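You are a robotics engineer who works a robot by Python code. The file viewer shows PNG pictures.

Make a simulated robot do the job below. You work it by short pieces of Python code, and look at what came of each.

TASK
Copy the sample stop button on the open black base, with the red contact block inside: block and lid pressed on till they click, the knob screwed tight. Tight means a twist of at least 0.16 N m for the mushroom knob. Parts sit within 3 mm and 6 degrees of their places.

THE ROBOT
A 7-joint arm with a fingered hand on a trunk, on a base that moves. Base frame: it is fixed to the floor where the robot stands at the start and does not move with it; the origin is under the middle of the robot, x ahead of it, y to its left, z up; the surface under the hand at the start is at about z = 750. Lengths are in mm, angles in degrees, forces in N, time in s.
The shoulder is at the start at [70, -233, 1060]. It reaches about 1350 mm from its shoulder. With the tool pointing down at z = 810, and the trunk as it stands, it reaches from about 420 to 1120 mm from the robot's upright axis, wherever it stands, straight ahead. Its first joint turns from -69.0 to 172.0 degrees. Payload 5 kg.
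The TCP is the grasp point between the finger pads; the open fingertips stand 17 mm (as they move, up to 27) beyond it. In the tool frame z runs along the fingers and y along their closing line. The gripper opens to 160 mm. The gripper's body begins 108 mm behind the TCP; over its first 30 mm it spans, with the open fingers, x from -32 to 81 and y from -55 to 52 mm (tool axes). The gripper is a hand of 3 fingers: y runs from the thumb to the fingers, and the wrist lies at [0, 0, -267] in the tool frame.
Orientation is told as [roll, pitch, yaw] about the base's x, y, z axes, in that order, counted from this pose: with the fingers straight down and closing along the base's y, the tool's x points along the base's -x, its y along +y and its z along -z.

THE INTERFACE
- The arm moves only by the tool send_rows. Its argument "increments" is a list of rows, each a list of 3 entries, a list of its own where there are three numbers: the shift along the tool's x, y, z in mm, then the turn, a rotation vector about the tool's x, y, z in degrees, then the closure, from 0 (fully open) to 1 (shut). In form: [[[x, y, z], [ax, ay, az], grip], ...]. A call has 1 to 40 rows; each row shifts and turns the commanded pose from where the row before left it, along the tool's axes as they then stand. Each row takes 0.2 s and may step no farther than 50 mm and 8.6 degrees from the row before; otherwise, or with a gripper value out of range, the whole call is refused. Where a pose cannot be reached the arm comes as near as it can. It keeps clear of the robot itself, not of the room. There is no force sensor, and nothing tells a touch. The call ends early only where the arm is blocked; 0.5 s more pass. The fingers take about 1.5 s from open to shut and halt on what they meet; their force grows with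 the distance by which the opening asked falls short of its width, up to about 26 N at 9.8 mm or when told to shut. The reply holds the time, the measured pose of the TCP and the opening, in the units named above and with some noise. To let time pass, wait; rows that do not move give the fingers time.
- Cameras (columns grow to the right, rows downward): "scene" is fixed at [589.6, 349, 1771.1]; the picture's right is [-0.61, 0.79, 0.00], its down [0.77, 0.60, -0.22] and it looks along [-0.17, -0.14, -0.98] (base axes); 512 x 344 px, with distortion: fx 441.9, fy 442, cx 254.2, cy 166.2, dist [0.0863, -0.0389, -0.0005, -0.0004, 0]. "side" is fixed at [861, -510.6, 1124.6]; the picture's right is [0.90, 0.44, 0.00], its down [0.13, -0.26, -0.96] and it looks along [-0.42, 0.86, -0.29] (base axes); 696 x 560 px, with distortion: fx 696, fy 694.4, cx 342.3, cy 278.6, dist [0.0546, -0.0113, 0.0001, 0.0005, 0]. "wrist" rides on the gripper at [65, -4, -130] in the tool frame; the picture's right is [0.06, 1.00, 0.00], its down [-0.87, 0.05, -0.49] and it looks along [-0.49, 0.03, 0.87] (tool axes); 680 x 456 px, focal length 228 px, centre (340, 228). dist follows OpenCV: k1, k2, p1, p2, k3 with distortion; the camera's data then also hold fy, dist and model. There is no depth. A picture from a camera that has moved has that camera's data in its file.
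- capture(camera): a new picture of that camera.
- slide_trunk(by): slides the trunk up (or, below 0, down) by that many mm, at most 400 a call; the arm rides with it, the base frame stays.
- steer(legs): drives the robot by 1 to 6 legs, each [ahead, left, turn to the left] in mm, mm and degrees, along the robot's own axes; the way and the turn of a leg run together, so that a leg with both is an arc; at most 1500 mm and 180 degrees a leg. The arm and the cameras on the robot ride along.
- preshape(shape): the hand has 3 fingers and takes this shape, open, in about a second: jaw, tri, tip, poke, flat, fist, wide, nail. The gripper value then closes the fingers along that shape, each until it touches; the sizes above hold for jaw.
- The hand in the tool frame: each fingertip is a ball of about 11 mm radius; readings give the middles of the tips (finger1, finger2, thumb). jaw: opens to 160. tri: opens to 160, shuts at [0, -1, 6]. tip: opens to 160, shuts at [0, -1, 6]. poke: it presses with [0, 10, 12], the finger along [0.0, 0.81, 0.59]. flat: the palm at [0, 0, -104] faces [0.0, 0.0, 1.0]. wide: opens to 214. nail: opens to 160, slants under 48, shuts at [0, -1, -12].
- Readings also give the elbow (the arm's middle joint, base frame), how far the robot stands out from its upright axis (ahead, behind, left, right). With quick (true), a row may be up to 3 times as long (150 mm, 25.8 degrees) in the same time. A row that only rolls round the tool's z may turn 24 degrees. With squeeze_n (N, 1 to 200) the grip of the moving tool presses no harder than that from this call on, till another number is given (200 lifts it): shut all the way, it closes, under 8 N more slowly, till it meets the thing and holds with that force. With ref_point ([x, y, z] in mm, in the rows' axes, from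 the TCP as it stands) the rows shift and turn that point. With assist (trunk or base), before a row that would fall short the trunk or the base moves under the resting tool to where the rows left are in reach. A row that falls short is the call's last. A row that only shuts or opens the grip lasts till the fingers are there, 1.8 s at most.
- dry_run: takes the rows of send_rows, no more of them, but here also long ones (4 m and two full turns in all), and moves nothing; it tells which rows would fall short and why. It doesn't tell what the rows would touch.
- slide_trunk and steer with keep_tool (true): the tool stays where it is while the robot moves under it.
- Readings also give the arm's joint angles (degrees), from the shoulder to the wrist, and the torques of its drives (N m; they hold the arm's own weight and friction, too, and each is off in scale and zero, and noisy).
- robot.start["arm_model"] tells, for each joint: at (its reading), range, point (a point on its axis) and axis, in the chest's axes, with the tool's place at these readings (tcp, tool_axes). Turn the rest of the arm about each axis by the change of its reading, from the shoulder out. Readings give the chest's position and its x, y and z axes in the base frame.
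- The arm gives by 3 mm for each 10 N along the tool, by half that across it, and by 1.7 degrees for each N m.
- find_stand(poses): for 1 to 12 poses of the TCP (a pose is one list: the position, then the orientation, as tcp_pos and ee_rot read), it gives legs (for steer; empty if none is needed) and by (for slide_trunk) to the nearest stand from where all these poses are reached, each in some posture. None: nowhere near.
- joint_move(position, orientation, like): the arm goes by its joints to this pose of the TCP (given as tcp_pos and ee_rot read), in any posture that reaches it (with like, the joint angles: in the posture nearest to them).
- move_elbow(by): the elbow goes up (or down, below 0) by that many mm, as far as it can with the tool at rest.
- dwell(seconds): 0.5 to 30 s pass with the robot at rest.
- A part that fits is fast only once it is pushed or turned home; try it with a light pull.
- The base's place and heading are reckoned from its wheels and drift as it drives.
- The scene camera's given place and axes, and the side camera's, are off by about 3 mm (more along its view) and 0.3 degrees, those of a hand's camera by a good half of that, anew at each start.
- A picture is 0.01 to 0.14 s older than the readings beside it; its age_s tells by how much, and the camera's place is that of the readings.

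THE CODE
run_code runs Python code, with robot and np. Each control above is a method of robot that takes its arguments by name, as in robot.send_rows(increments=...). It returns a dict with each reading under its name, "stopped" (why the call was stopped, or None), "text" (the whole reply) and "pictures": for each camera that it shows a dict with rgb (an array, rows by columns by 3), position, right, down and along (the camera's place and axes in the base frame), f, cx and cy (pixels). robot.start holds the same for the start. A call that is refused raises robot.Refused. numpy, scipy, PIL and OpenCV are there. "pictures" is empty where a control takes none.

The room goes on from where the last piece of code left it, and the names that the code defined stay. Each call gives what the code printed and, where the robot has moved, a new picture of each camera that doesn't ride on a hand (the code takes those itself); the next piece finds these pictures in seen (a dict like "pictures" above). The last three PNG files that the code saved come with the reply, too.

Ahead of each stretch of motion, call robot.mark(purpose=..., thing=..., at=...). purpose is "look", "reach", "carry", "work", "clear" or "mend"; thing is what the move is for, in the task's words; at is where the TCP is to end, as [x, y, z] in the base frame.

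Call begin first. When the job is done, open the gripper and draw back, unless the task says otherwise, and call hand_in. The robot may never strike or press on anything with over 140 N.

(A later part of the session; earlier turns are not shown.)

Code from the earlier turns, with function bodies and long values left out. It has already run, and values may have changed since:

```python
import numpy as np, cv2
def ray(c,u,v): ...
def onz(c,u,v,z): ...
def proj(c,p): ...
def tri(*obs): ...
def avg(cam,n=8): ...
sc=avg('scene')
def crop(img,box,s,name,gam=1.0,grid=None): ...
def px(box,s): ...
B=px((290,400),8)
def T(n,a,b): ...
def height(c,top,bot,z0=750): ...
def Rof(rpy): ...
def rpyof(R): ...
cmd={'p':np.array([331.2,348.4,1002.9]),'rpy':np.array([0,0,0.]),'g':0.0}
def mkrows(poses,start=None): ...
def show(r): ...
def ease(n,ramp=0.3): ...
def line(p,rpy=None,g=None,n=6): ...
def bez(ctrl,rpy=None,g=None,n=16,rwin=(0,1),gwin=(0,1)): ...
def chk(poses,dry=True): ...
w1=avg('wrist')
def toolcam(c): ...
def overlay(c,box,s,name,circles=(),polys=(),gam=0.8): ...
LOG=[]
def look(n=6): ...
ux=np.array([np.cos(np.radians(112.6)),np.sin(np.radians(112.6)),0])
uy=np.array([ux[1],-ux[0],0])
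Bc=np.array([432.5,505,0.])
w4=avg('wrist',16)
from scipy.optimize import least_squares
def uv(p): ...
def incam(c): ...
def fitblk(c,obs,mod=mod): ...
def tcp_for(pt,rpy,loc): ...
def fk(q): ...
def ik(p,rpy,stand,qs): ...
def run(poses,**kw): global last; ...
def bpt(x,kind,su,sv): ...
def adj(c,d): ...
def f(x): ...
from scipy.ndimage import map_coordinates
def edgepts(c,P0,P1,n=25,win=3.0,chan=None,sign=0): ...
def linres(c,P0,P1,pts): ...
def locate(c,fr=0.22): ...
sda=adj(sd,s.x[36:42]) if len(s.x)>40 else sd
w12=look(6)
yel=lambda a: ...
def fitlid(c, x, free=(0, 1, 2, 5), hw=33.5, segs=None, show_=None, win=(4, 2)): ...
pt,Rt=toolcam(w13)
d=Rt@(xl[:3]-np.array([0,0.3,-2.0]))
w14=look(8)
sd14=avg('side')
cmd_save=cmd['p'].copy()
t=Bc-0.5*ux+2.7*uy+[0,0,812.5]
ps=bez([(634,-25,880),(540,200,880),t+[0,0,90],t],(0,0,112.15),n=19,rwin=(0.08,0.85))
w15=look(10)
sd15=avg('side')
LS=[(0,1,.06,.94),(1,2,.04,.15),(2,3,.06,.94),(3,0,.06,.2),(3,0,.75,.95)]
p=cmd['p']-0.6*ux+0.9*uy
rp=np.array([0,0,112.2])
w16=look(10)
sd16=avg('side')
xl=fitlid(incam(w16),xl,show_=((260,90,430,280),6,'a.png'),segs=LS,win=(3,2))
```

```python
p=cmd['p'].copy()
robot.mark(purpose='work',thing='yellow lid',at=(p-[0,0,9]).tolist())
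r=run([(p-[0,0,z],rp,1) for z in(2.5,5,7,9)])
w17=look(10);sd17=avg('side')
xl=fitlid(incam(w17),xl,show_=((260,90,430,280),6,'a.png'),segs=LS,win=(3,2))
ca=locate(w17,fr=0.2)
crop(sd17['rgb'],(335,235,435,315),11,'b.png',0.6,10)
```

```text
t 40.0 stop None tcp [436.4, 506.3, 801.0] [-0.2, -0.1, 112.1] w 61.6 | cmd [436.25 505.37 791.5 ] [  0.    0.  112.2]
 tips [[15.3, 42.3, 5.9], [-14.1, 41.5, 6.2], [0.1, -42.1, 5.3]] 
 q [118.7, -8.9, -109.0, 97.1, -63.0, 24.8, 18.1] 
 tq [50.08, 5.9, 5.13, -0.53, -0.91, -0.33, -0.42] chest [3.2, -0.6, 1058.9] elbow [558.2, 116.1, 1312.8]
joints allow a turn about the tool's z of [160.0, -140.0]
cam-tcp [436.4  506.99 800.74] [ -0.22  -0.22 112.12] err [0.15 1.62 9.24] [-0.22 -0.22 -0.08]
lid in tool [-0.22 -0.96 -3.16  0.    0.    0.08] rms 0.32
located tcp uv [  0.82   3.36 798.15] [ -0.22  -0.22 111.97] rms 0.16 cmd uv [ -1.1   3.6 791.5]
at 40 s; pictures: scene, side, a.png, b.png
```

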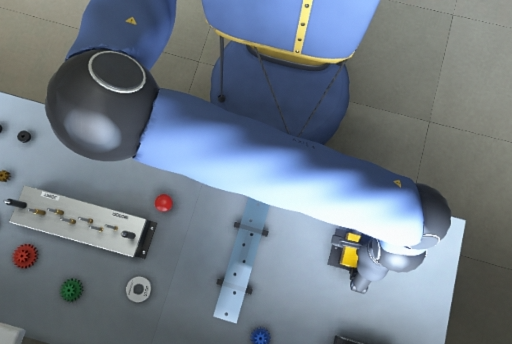

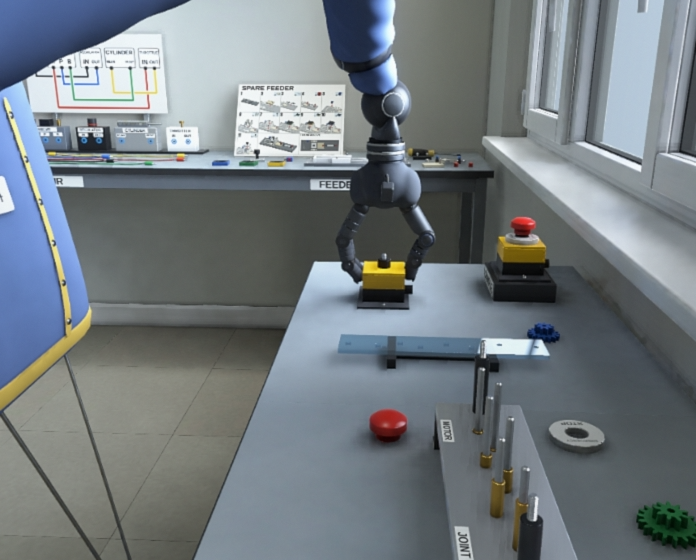

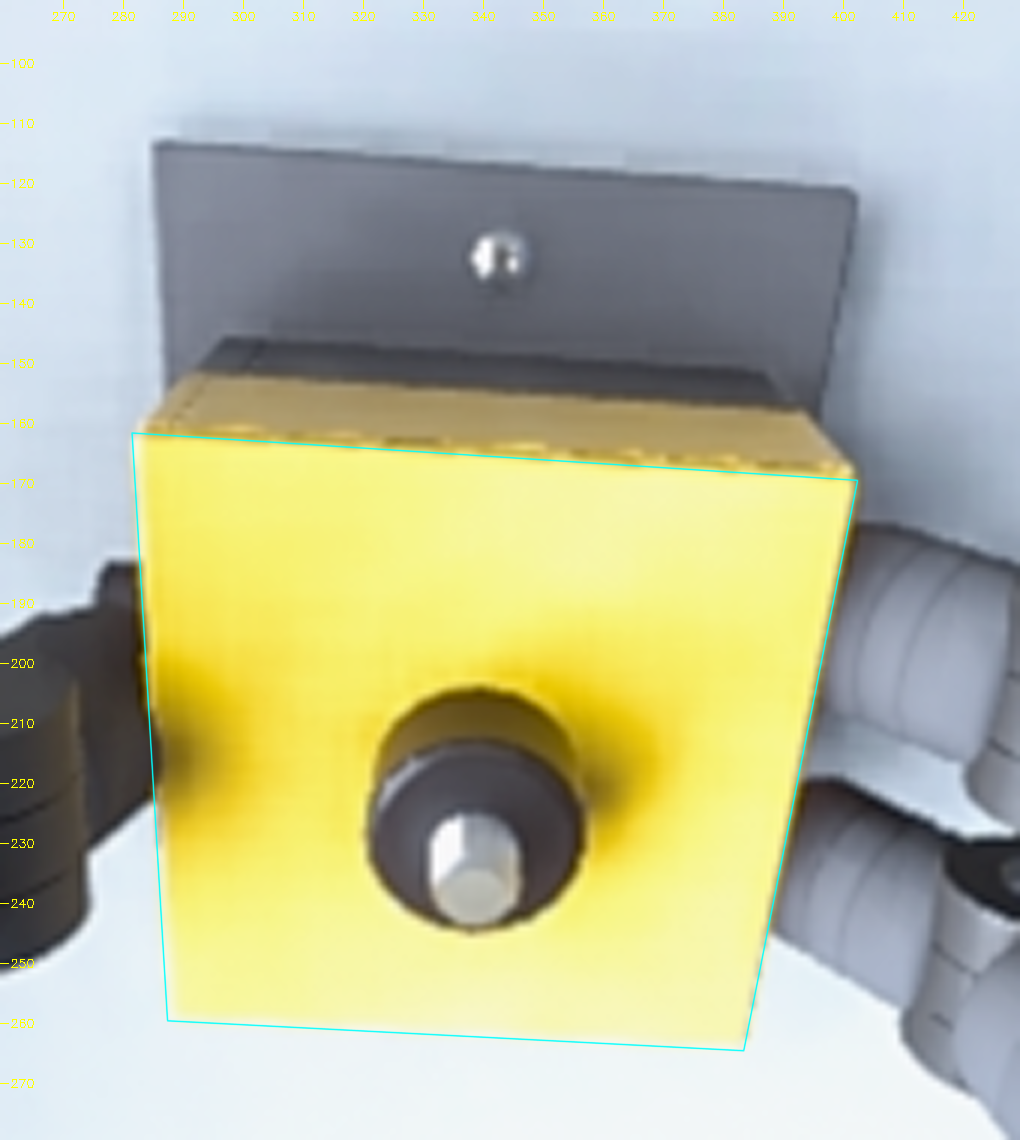

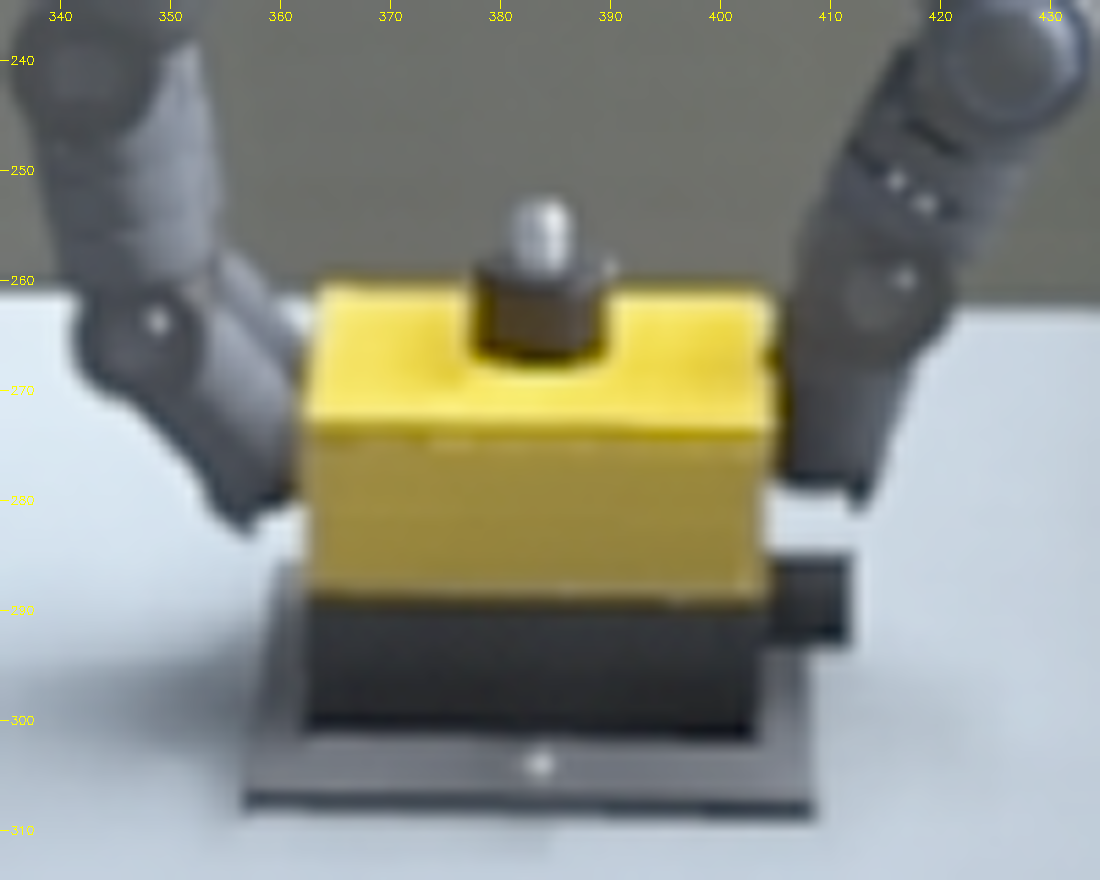

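```python
p=cmd['p'].copy()
robot.mark(purpose='work',thing='yellow lid',at=[p[0],p[1],804.2])
r=run([(np.array([p[0],p[1],z]),rp,1) for z in(795,799,802.5,804.2)])
w18=look(10);sd18=avg('side')
xl=fitlid(incam(w18),xl,segs=LS,win=(3,2))
ca=locate(w18,fr=0.2)
crop(sd18['rgb'],(335,235,435,315),11,'b.png',0.6,10)
crop(w1['rgb'],(40,190,130,260),12,'a.png',0.8,10)
crop(w4['rgb'],(0,280,150,400),8,'c.png',0.8,10)
```

```text
t 41.1 stop None tcp [435.7, 507.9, 801.4] [-0.2, 0.0, 112.2] w 61.7 | cmd [436.25 505.37 804.2 ] [  0.    0.  112.2]
 tips [[15.3, 42.3, 5.9], [-14.1, 41.5, 6.2], [0.1, -42.1, 5.3]] 
 q [119.1, -8.9, -109.2, 97.3, -62.6, 25.2, 18.4] 
 tq [72.87, 12.84, 19.99, -4.72, -1.41, -0.21, -0.44] chest [4.3, 1.3, 1060.0] elbow [557.2, 118.1, 1317.6]
joints allow a turn about the tool's z of [160.0, -140.0]
cam-tcp [435.62 507.19 800.74] [ -0.18   0.04 112.16] err [-0.63  1.82 -3.46] [-0.18  0.04 -0.04]
lid in tool [-0.19 -0.87 -2.2   0.    0.   -0.  ] rms 0.39
located tcp uv [  0.86   3.32 799.28] [ -0.18   0.04 112.04] rms 0.23 cmd uv [ -1.1   3.6 804.2]
at 41 s; pictures: scene, side, b.png, a.png, c.png
```

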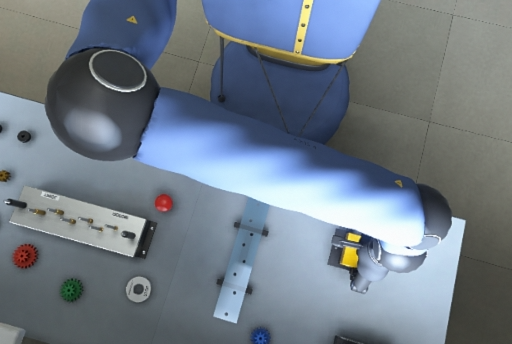

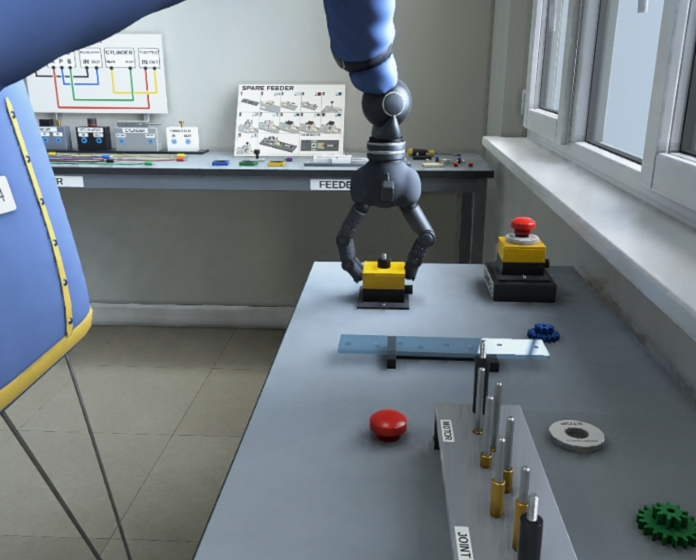

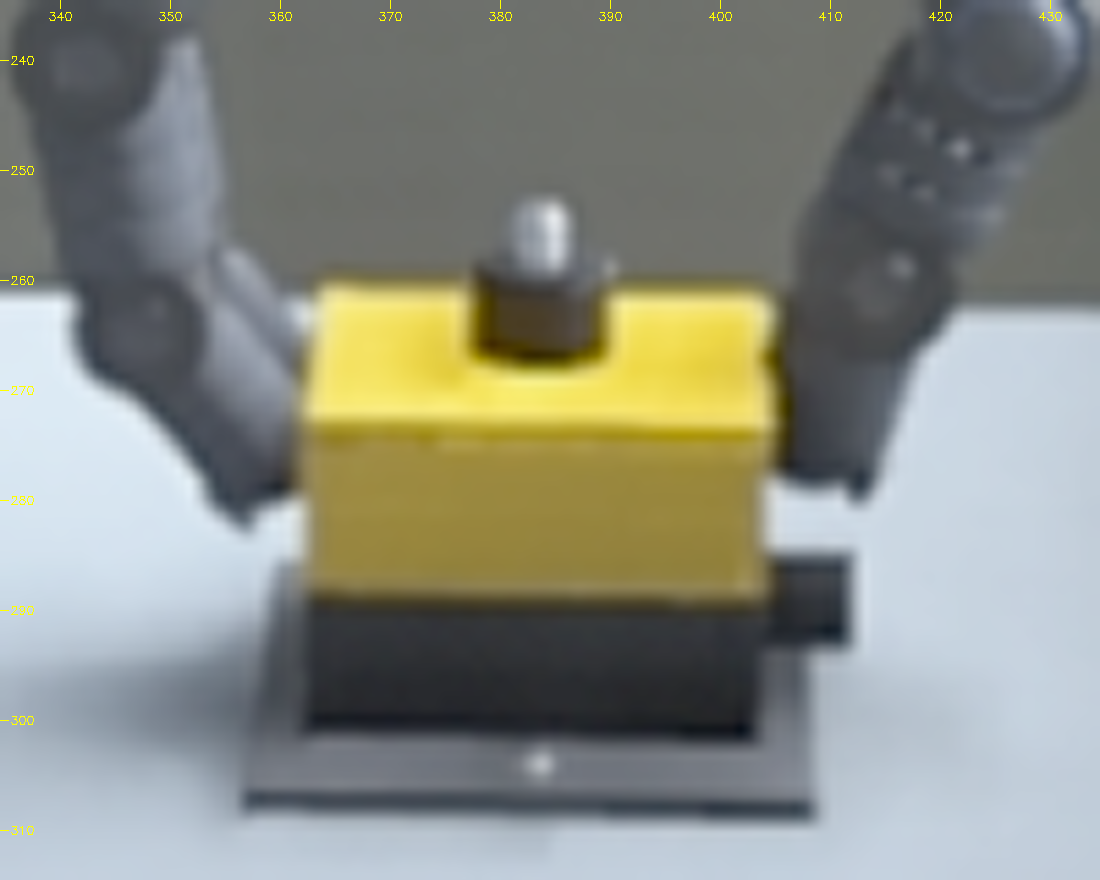

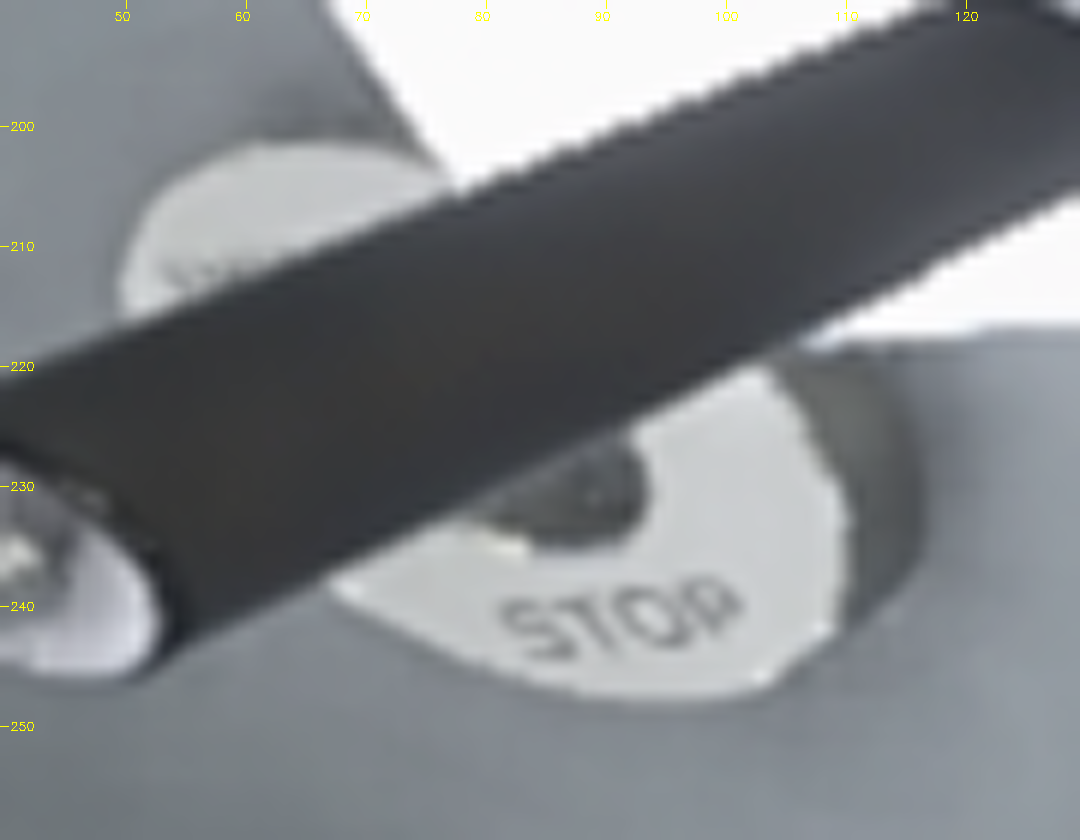

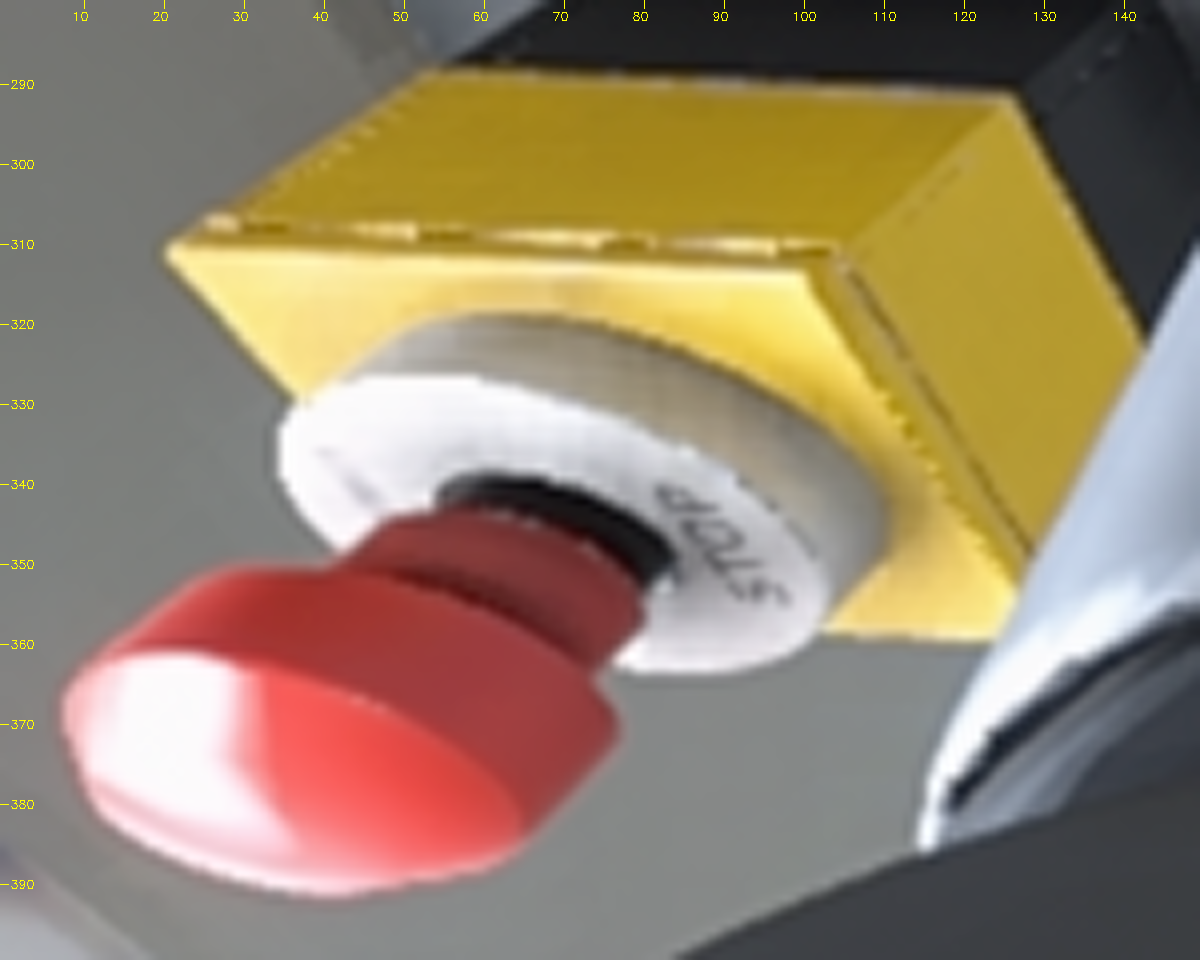

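```python
G=px((115,265),14)
a=onz(sc,*G(330,340),757);b=onz(sc,*G(437,365),757);d=b-a;print('STOP dir',np.degrees(np.arctan2(d[1],d[0])))
a1=onz(sc,*G(247,215),757);b1=onz(sc,*G(195,420),757);d=b1-a1;print('text dir',np.degrees(np.arctan2(d[1],d[0])))
print('ring side',onz(sda,*px((540,410),14)(515,325),757))
# sample: text direction relative to its lid edge
Z=px((0,280),8)
for z in (830,):
    e=[onz(w4,*Z(*q),z) for q in((165,252),(805,272))];d=e[0]-e[1];print('sample lid edge',np.degrees(np.arctan2(d[1],d[0])),np.linalg.norm(d))
    e=[onz(w4,*Z(*q),z+8) for q in((790,603),(700,490),(735,600),(655,485))];d=e[0]-e[1]+e[2]-e[3];print('sample text',np.degrees(np.arctan2(d[1],d[0])))
p=cmd['p'].copy();g1=0.53
robot.mark(purpose='clear',thing='yellow lid',at=[p[0],p[1],840])
r=run([(np.array([p[0],p[1],802.]),rp,1.0),(np.array([p[0],p[1],802.]),rp,g1)]+[(np.array([p[0],p[1],z]),rp,g1) for z in(808,820,836)])
w19=look(8);locate(w19)
robot.mark(purpose='reach',thing='legend ring',at=[788,172,768])
ps=bez([(436,505,900),(620,370,900),(788,190,900),(788,172,815)],(0,0,27),0.56,n=17,rwin=(0.06,0.92))
chk(ps,False);r=run(ps)
w20=look(10)
crop(w19['rgb'],(260,90,430,260),6,'a.png',0.8,10)
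crop(w20['rgb'],(0,0,680,456),2,'b.png',0.8)
crop(w20['rgb'],(285,130,395,235),9,'c.png',1,10)
```

```text
STOP dir 114.8613019050208
text dir 27.101130126840857
ring side [793.62 170.14 757.  ]
sample lid edge 23.284889298754596 69.05594428250767
sample text 111.3581750151596
t 43.4 stop None tcp [435.7, 507.8, 835.2] [-0.1, 0.0, 112.2] w 75.4 | cmd [436.25 505.37 836.  ] [  0.    0.  112.2]
 tips [[14.7, 48.2, 5.5], [-15.1, 48.0, 5.3], [-0.6, -49.6, 5.2]] 
 q [121.1, -8.4, -107.6, 96.8, -64.0, 27.7, 17.6] 
 tq [64.67, 9.58, 16.2, -3.99, -0.87, -0.18, -0.46] chest [4.8, 1.8, 1059.3] elbow [548.3, 106.6, 1335.4]
joints allow a turn about the tool's z of [160.0, -140.0]
cam-tcp [435.95 506.43 835.25] [ -0.05  -0.14 112.19] err [-0.29  1.06 -0.75] [-0.05 -0.14 -0.01]
located tcp uv [  1.16   2.8  832.91] [ -0.05  -0.14 112.07] rms 0.14 cmd uv [ -1.1   3.6 836. ]
17 rows max 39.73467678237738 7.4385
t 47.9 stop None tcp [789.2, 173.8, 814.8] [0.0, 0.1, 27.1] w 71.1 | cmd [788. 172. 815.] [ 0.  0. 27.]
 tips [[15.8, 46.0, 5.9], [-14.5, 45.1, 6.4], [-0.2, -46.8, 4.6]] 
 q [119.1, 28.1, -120.5, 99.5, -70.4, 22.3, 64.3] 
 tq [74.41, -3.95, 18.34, -2.41, -0.83, -0.28, -0.43] chest [5.5, -1.0, 1058.9] elbow [668.3, -223.3, 1293.4]
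joints allow a turn about the tool's z of [110.0, -240.0]
cam-tcp [788.2  173.52 813.39] [-0.16  0.09 26.98] err [ 0.2   1.52 -1.61] [-0.16  0.09 -0.02]
at 48 s; pictures: scene, side, a.png, b.png, c.png
```

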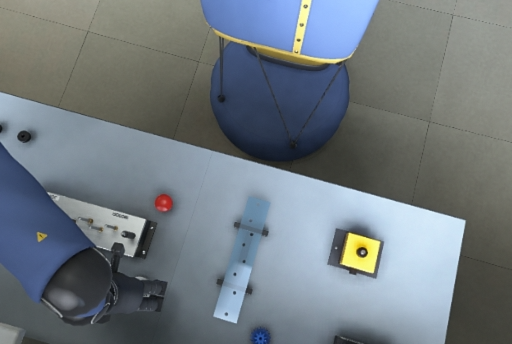

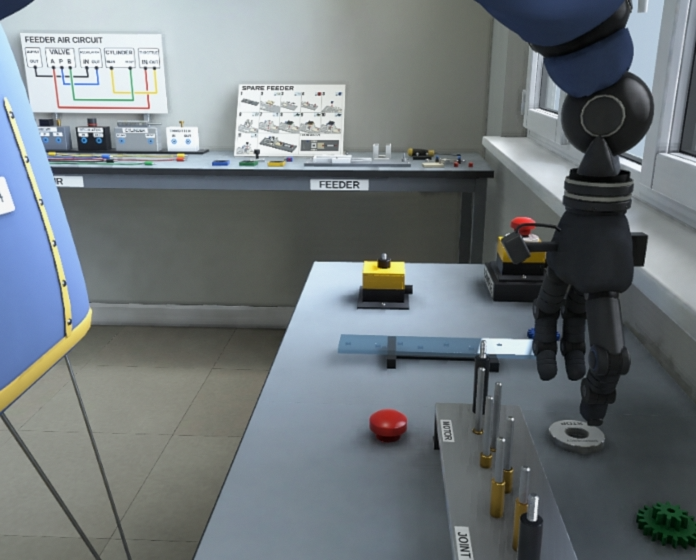

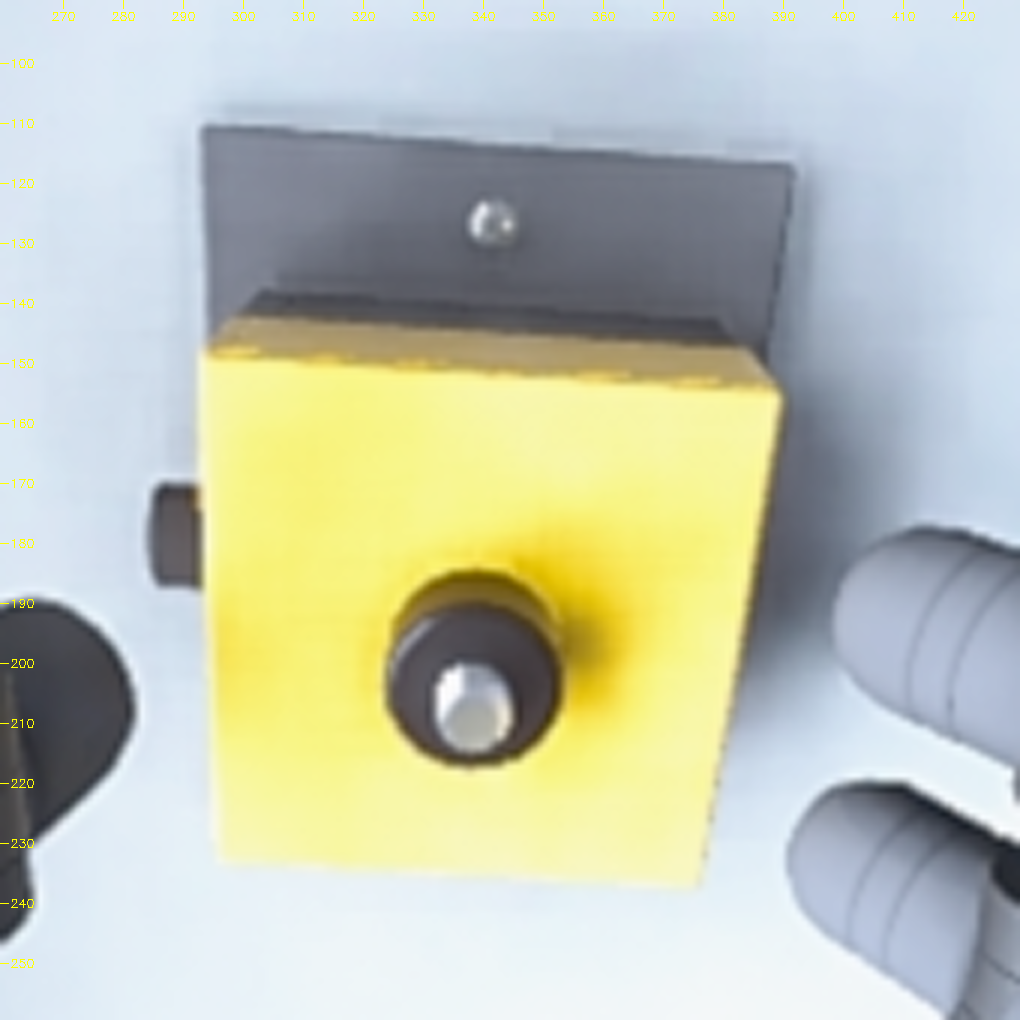

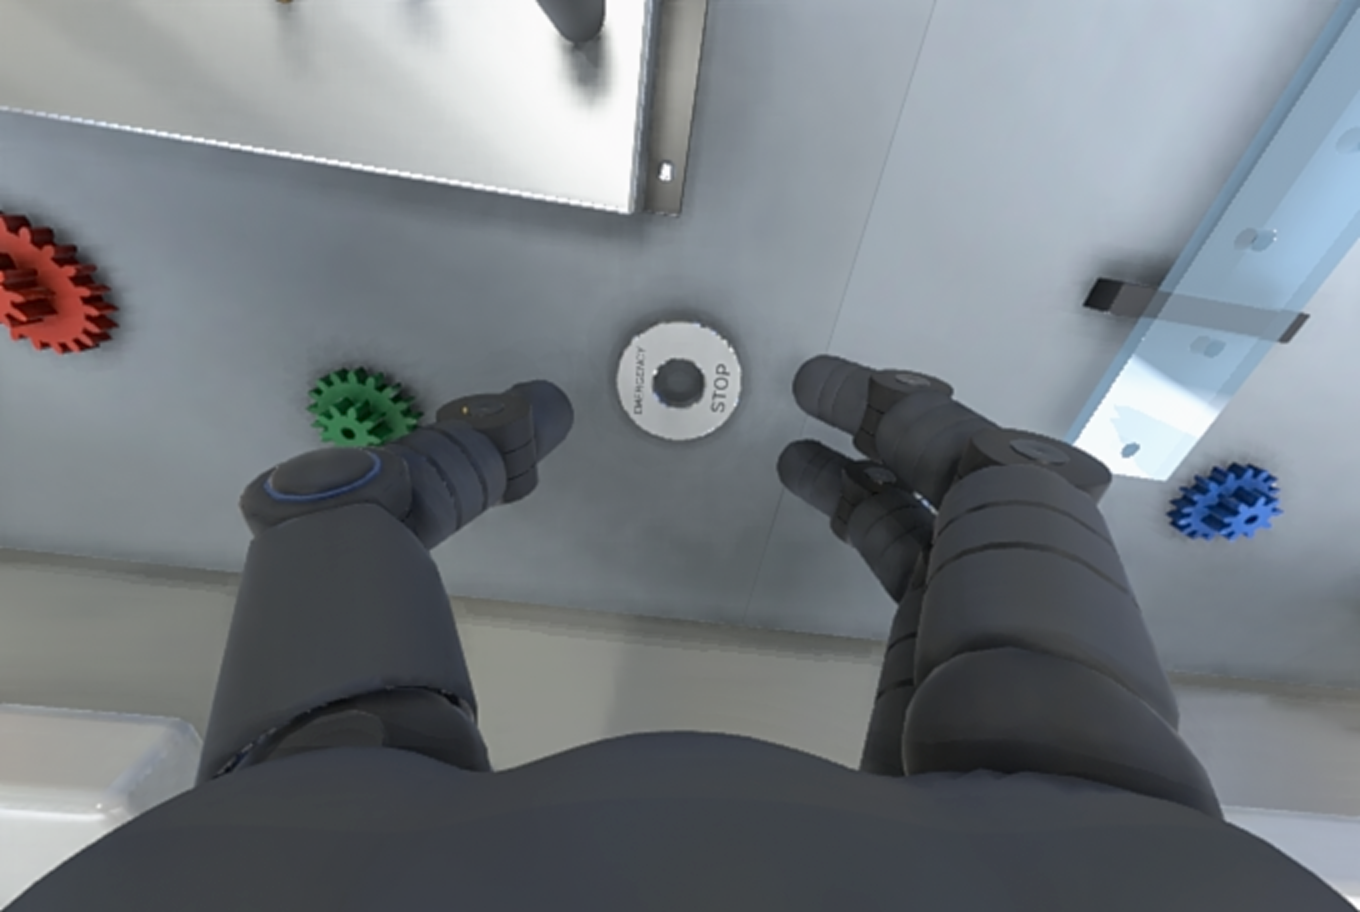

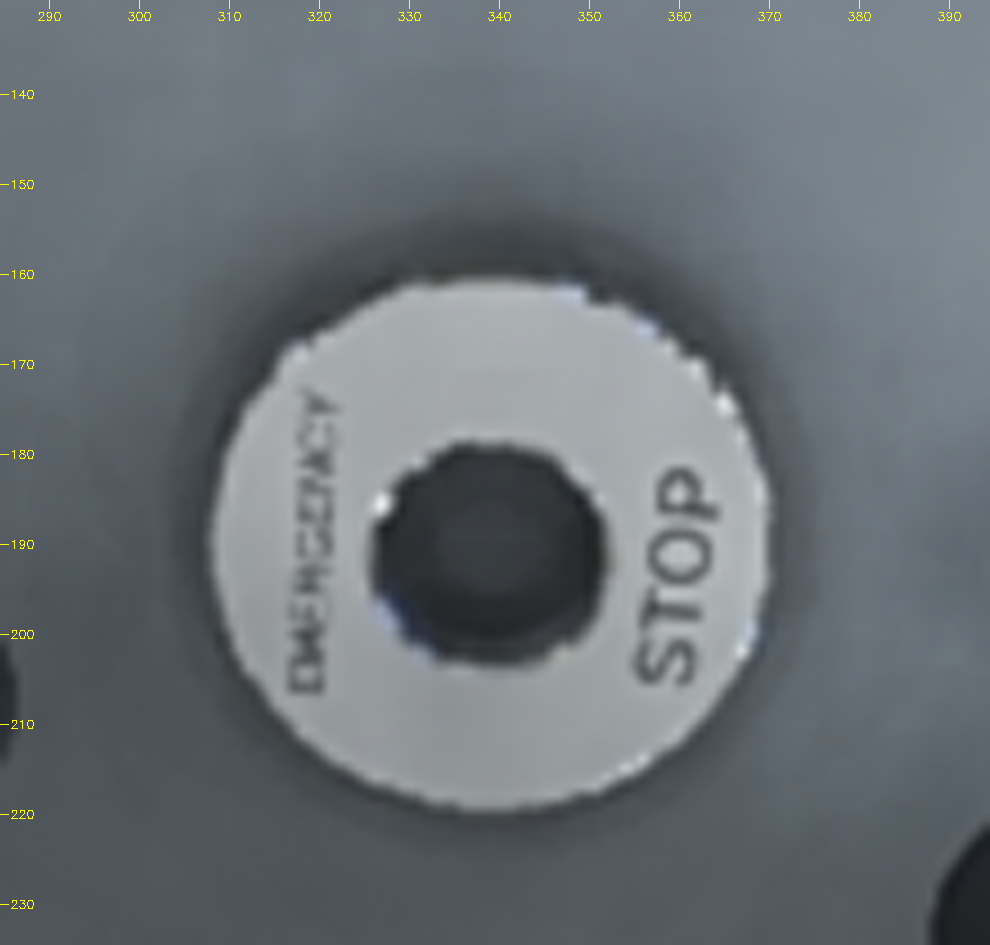

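```python
def circpts(c,cen,rad,R=np.eye(3),win=3.0,angs=None,chan=None,sign=0):
    g=c['rgb'].astype(float).mean(2) if chan is None else chan(c['rgb'].astype(float))
    from scipy.ndimage import spline_filter
    g=spline_filter(g);t=np.arange(-win,win+.01,.1);out=[]
    for a in np.radians(np.arange(0,360,5) if angs is None else angs):
        e=R@np.array([np.cos(a),np.sin(a),0]);q,q2=proj(c,[cen+rad*e,cen+(rad+1)*e]);nn=(q2-q)/np.linalg.norm(q2-q)
        pr=map_coordinates(g,[q[1]+t*nn[1],q[0]+t*nn[0]],order=3,prefilter=False)
        gr=np.gradient(pr);gr=np.abs(gr) if sign==0 else sign*gr
        i=np.argmax(gr)
        if 0<i<len(t)-1: out.append(q+t[i]*nn)
    return np.array(out)
def fitcirc(c,cen,rad,fixr=False,**kw):
    cen=np.array(cen,float)
    for win in (4,2):
        E_=circpts(c,cen,rad,win=win,**kw);rs=[ray(c,*p) for p in E_];o=rs[0][0];Dd=np.array([d for _,d in rs])
        def f(y):
            z,r_=(y[2],rad) if fixr else (cen[2],y[2])
            q=o+Dd*((z-o[2])/Dd[:,2])[:,None];return np.linalg.norm(q[:,:2]-y[:2],axis=1)-r_
        s=least_squares(f,[cen[0],cen[1],cen[2] if fixr else rad],loss='soft_l1',f_scale=.25)
        if fixr: cen=s.x.copy()
        else: cen[:2]=s.x[:2];rad=s.x[2]
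    print('circle',cen,'r',round(rad,2),'rms',np.sqrt(np.mean(s.fun**2)).round(2),len(E_));return cen,rad
K=px((285,130),9)
c0=onz(w20,*K(490,552),757)
rc,rr=fitcirc(w20,c0,27,sign=-1);hc_,hr=fitcirc(w20,c0,11,sign=1)
e=[onz(w20,*K(*q),757) for q in((305,692),(322,400),(665,680),(690,475))];print([np.degrees(np.arctan2(*(e[i]-e[i+1])[1::-1])) for i in(0,2)])
fitcirc(sda,[793,170,757],27,sign=-1);fitcirc(sc,onz(sc,*G(330,340),757),27,sign=-1)
# collar on the lid
c19=locate(w19);V=px((260,90),6)
print(uv(onz(c19,*V(474,683),815)),uv(onz(c19,*V(473,720),823)))
c18=locate(w18,fr=.2)
print('stud top',uv(tri((c19,*V(473,720)),(locate(w16,fr=.2),*V(474,888)))[0]))
cc,cr=fitcirc(c19,Bc+0.9*ux+3.9*uy+[0,0,815],10,angs=np.arange(30,200,5))
print(uv(cc))
print('heights side',height(sda,B(513,540),B(513,655),775),height(sda,B(513,540+8),B(513,655),775))
pt,Rt=toolcam(w20);print('tool',Rt.T@(rc-pt))
```

```text
circle [792.27 174.73 757.  ] r 26.62 rms 0.24 72
circle [792.14 174.48 757.  ] r 11.29 rms 0.31 72
[np.float64(24.908150623117315), np.float64(26.441807443929605)]
circle [793.51 170.83 757.  ] r 27.02 rms 0.34 72
circle [782.57 176.88 757.  ] r 26.88 rms 0.33 72
located tcp uv [  1.16   2.8  832.91] [ -0.05  -0.14 112.07] rms 0.14 cmd uv [-444.05  200.23  815.  ]
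[ -0.37   4.09 815.  ] [  0.67   4.09 823.  ]
located tcp uv [  0.86   3.32 799.28] [ -0.18   0.04 112.04] rms 0.23 cmd uv [-444.05  200.23  815.  ]
located tcp uv [  0.5    3.42 800.19] [ -0.04  -0.06 112.04] rms 0.15 cmd uv [-444.05  200.23  815.  ]
stud top [ -2.64   4.33 830.14]
circle [436.11 506.84 815.  ] r 10.5 rms 0.11 34
[  0.31   4.04 815.  ]
heights side 789.1411314014347 788.1629090005329
tool [-4.26 -0.62 56.39]
at 48 s; pictures: none, as the robot has not moved
```

```python
d=Rt@np.array([-4.7,-1.6,0]);t=cmd['p']+d;t[2]=768
robot.mark(purpose='reach',thing='legend ring',at=t.tolist())
ps=bez([t+[0,0,28],t],(0.1,-0.05,27),0.58,n=7)
r=run(ps)
w21=look(10);sd21=avg('side')
ct=incam(w21);fitcirc(ct,[0,1,11],26.6,fixr=True,sign=-1)
crop(w21['rgb'],(255,150,425,270),7,'a.png',0.8,10)
crop(sd21['rgb'],(520,370,640,470),9,'b.png',0.6,10)
```

```text
t 49.8 stop None tcp [791.8, 173.6, 768.4] [0.0, -0.2, 27.2] w 68.3 | cmd [792.91 172.71 768.  ] [ 0.1  -0.05 27.  ]
 tips [[14.5, 44.5, 6.1], [-15.4, 45.1, 5.4], [0.0, -45.4, 4.6]] 
 q [116.0, 28.1, -121.5, 99.3, -68.0, 19.0, 64.7] 
 tq [73.77, -4.43, 18.09, -2.31, -0.81, -0.36, -0.5] chest [5.5, -1.1, 1059.2] elbow [677.1, -220.1, 1264.0]
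joints allow a turn about the tool's z of [110.0, -240.0]
cam-tcp [792.91 174.7  768.68] [ 0.01 -0.25 26.97] err [-0.01  1.99  0.68] [-0.09 -0.2  -0.03]
circle [-0.13  0.62 12.17] r 26.6 rms 0.2 72
at 50 s; pictures: scene, side, a.png, b.png
```

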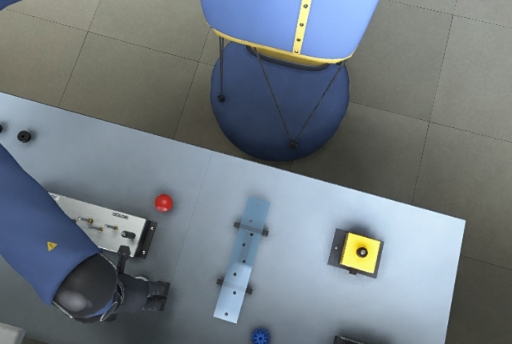

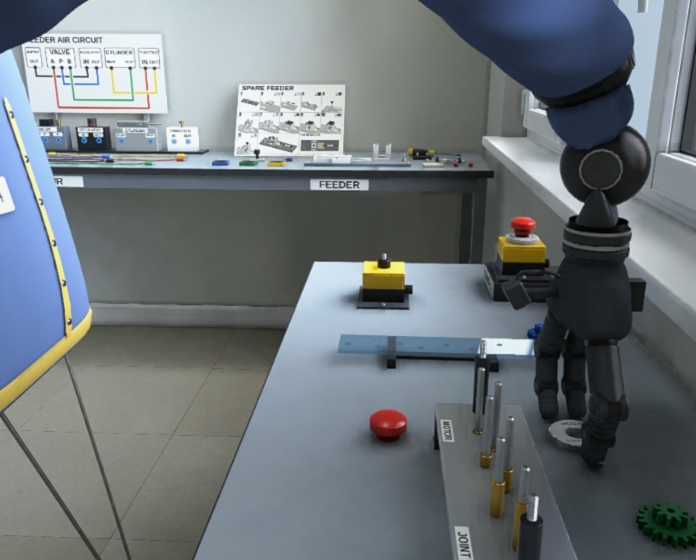

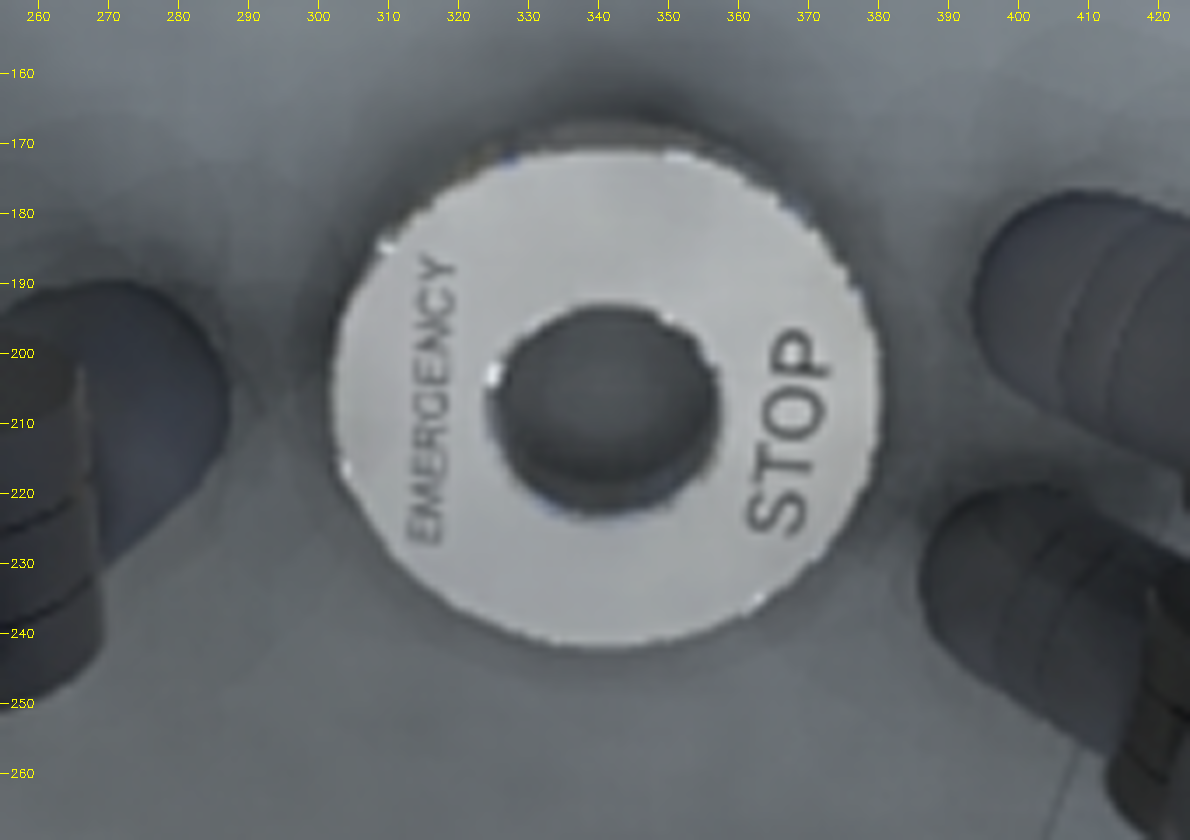

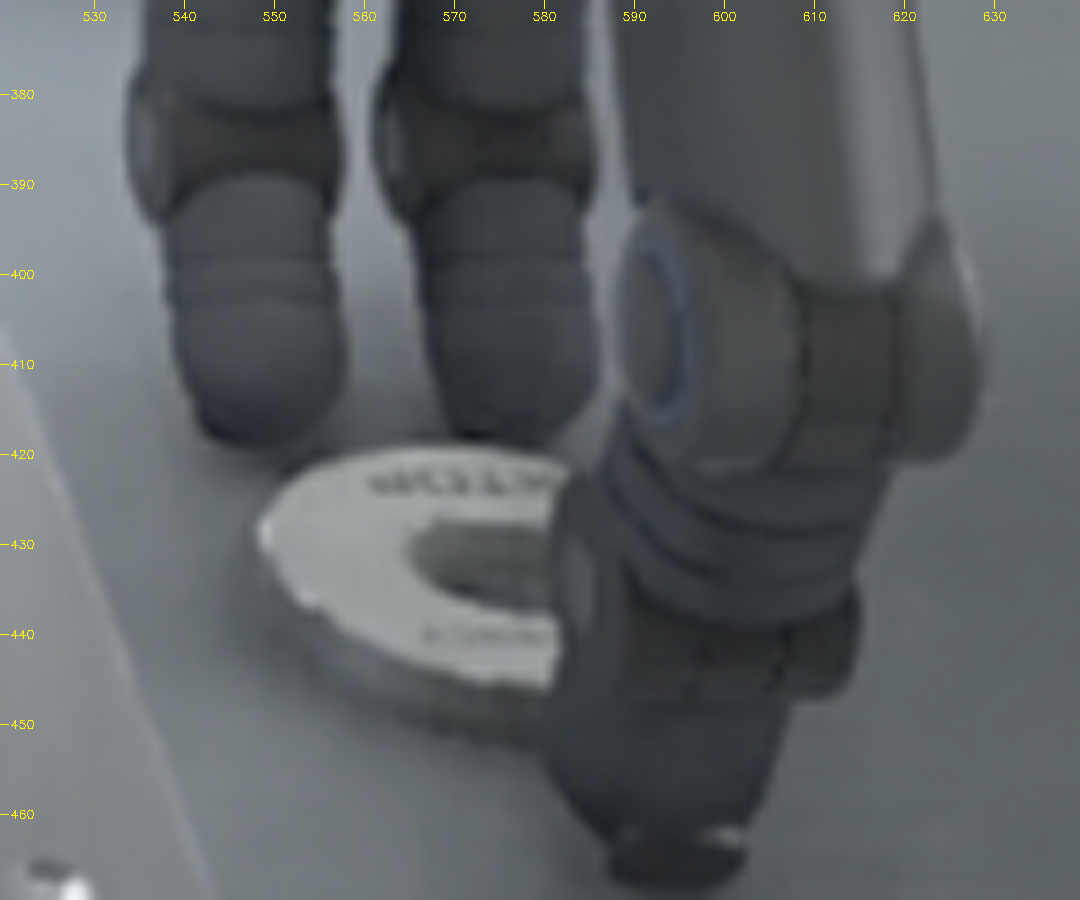

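```python
t=cmd['p']-[0,0,3.2];rp=cmd['rpy'].copy()
robot.mark(purpose='reach',thing='legend ring',at=t.tolist())
r=run([(t+[0,0,1.2],rp,0.58),(t,rp,0.58),(t,rp,1.0)],squeeze_n=10)
w22=look(10);sd22=avg('side')
ct=incam(w22);fitcirc(ct,[0,1,11],26.6,fixr=True,sign=-1)
crop(w22['rgb'],(255,150,425,270),7,'a.png',0.8,10)
crop(sd22['rgb'],(520,370,640,470),9,'b.png',0.6,10)
```

```text
t 51.1 stop None tcp [791.7, 173.8, 768.2] [0.1, -0.2, 27.2] w 50.8 | cmd [792.91 172.71 764.8 ] [ 0.1  -0.05 27.  ]
 tips [[14.6, 36.0, 5.8], [-16.3, 35.8, 5.7], [0.2, -37.3, 5.4]] 
 q [115.9, 28.1, -121.5, 99.3, -68.0, 19.0, 64.6] 
 tq [70.02, -4.12, 14.97, -1.9, -0.81, -0.3, -0.46] chest [5.1, -1.1, 1059.2] elbow [681.2, -221.7, 1266.8]
joints allow a turn about the tool's z of [110.0, -240.0]
cam-tcp [792.78 174.9  768.52] [ 0.09 -0.27 26.97] err [-0.14  2.19  3.72] [-0.01 -0.22 -0.03]
circle [-0.26  0.38 11.97] r 26.6 rms 0.19 72
at 51 s; pictures: scene, side, a.png, b.png
```

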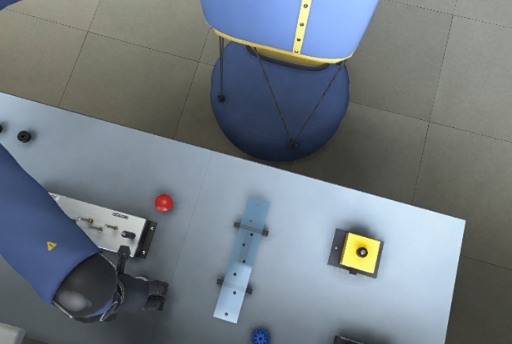

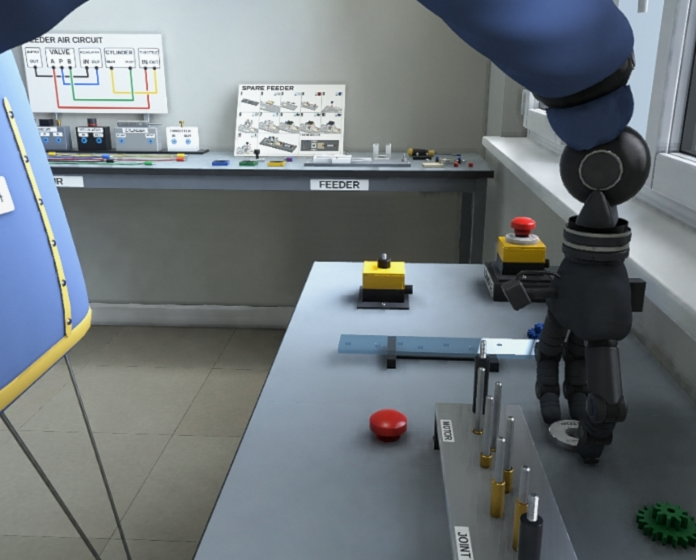

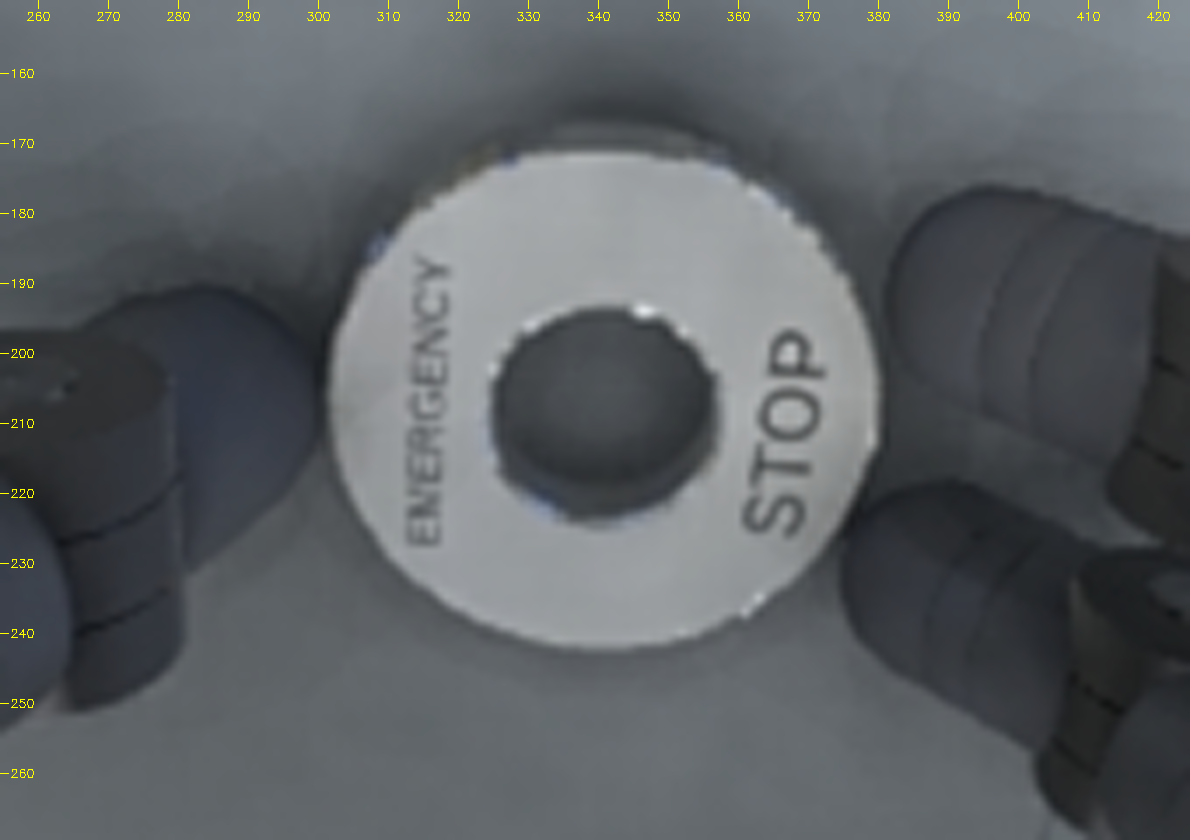

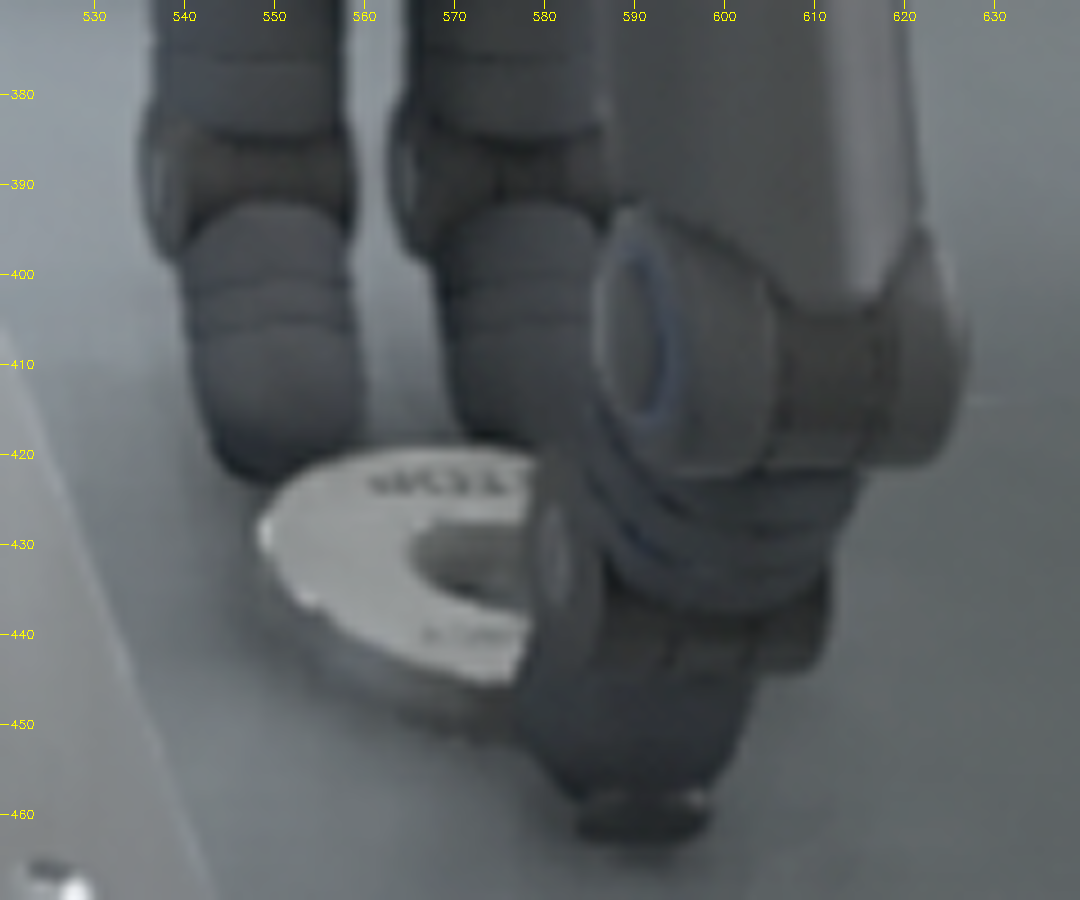

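```python
t=cmd['p']+[0,0,2.8]
robot.mark(purpose='reach',thing='legend ring',at=t.tolist())
r=run([(t,rp,1.0),(t,rp,1.0),(t,rp,1.0)],squeeze_n=14)
w23=look(10);sd23=avg('side')
ct=incam(w23);fitcirc(ct,[0,1,11],26.6,fixr=True,sign=-1)
crop(w23['rgb'],(255,150,425,270),7,'a.png',0.8,10)
crop(sd23['rgb'],(520,370,640,470),9,'b.png',0.6,10)
```

```text
t 51.9 stop None tcp [791.6, 173.3, 768.2] [0.1, -0.2, 27.2] w 45.0 | cmd [792.91 172.71 767.6 ] [ 0.1  -0.05 27.  ]
 tips [[14.8, 32.4, 6.0], [-15.3, 33.2, 5.7], [0.6, -33.5, 5.2]] 
 q [115.9, 28.2, -121.4, 99.4, -68.0, 19.0, 64.7] 
 tq [74.49, -4.62, 17.48, -1.71, -0.85, -0.18, -0.47] chest [5.5, -1.1, 1059.1] elbow [681.2, -221.7, 1266.8]
joints allow a turn about the tool's z of [110.0, -240.0]
cam-tcp [792.68 174.4  768.59] [ 0.07 -0.25 26.95] err [-0.23  1.7   0.99] [-0.03 -0.2  -0.05]
circle [-0.49  0.68 12.35] r 26.6 rms 0.34 65
at 52 s; pictures: scene, side, a.png, b.png
```

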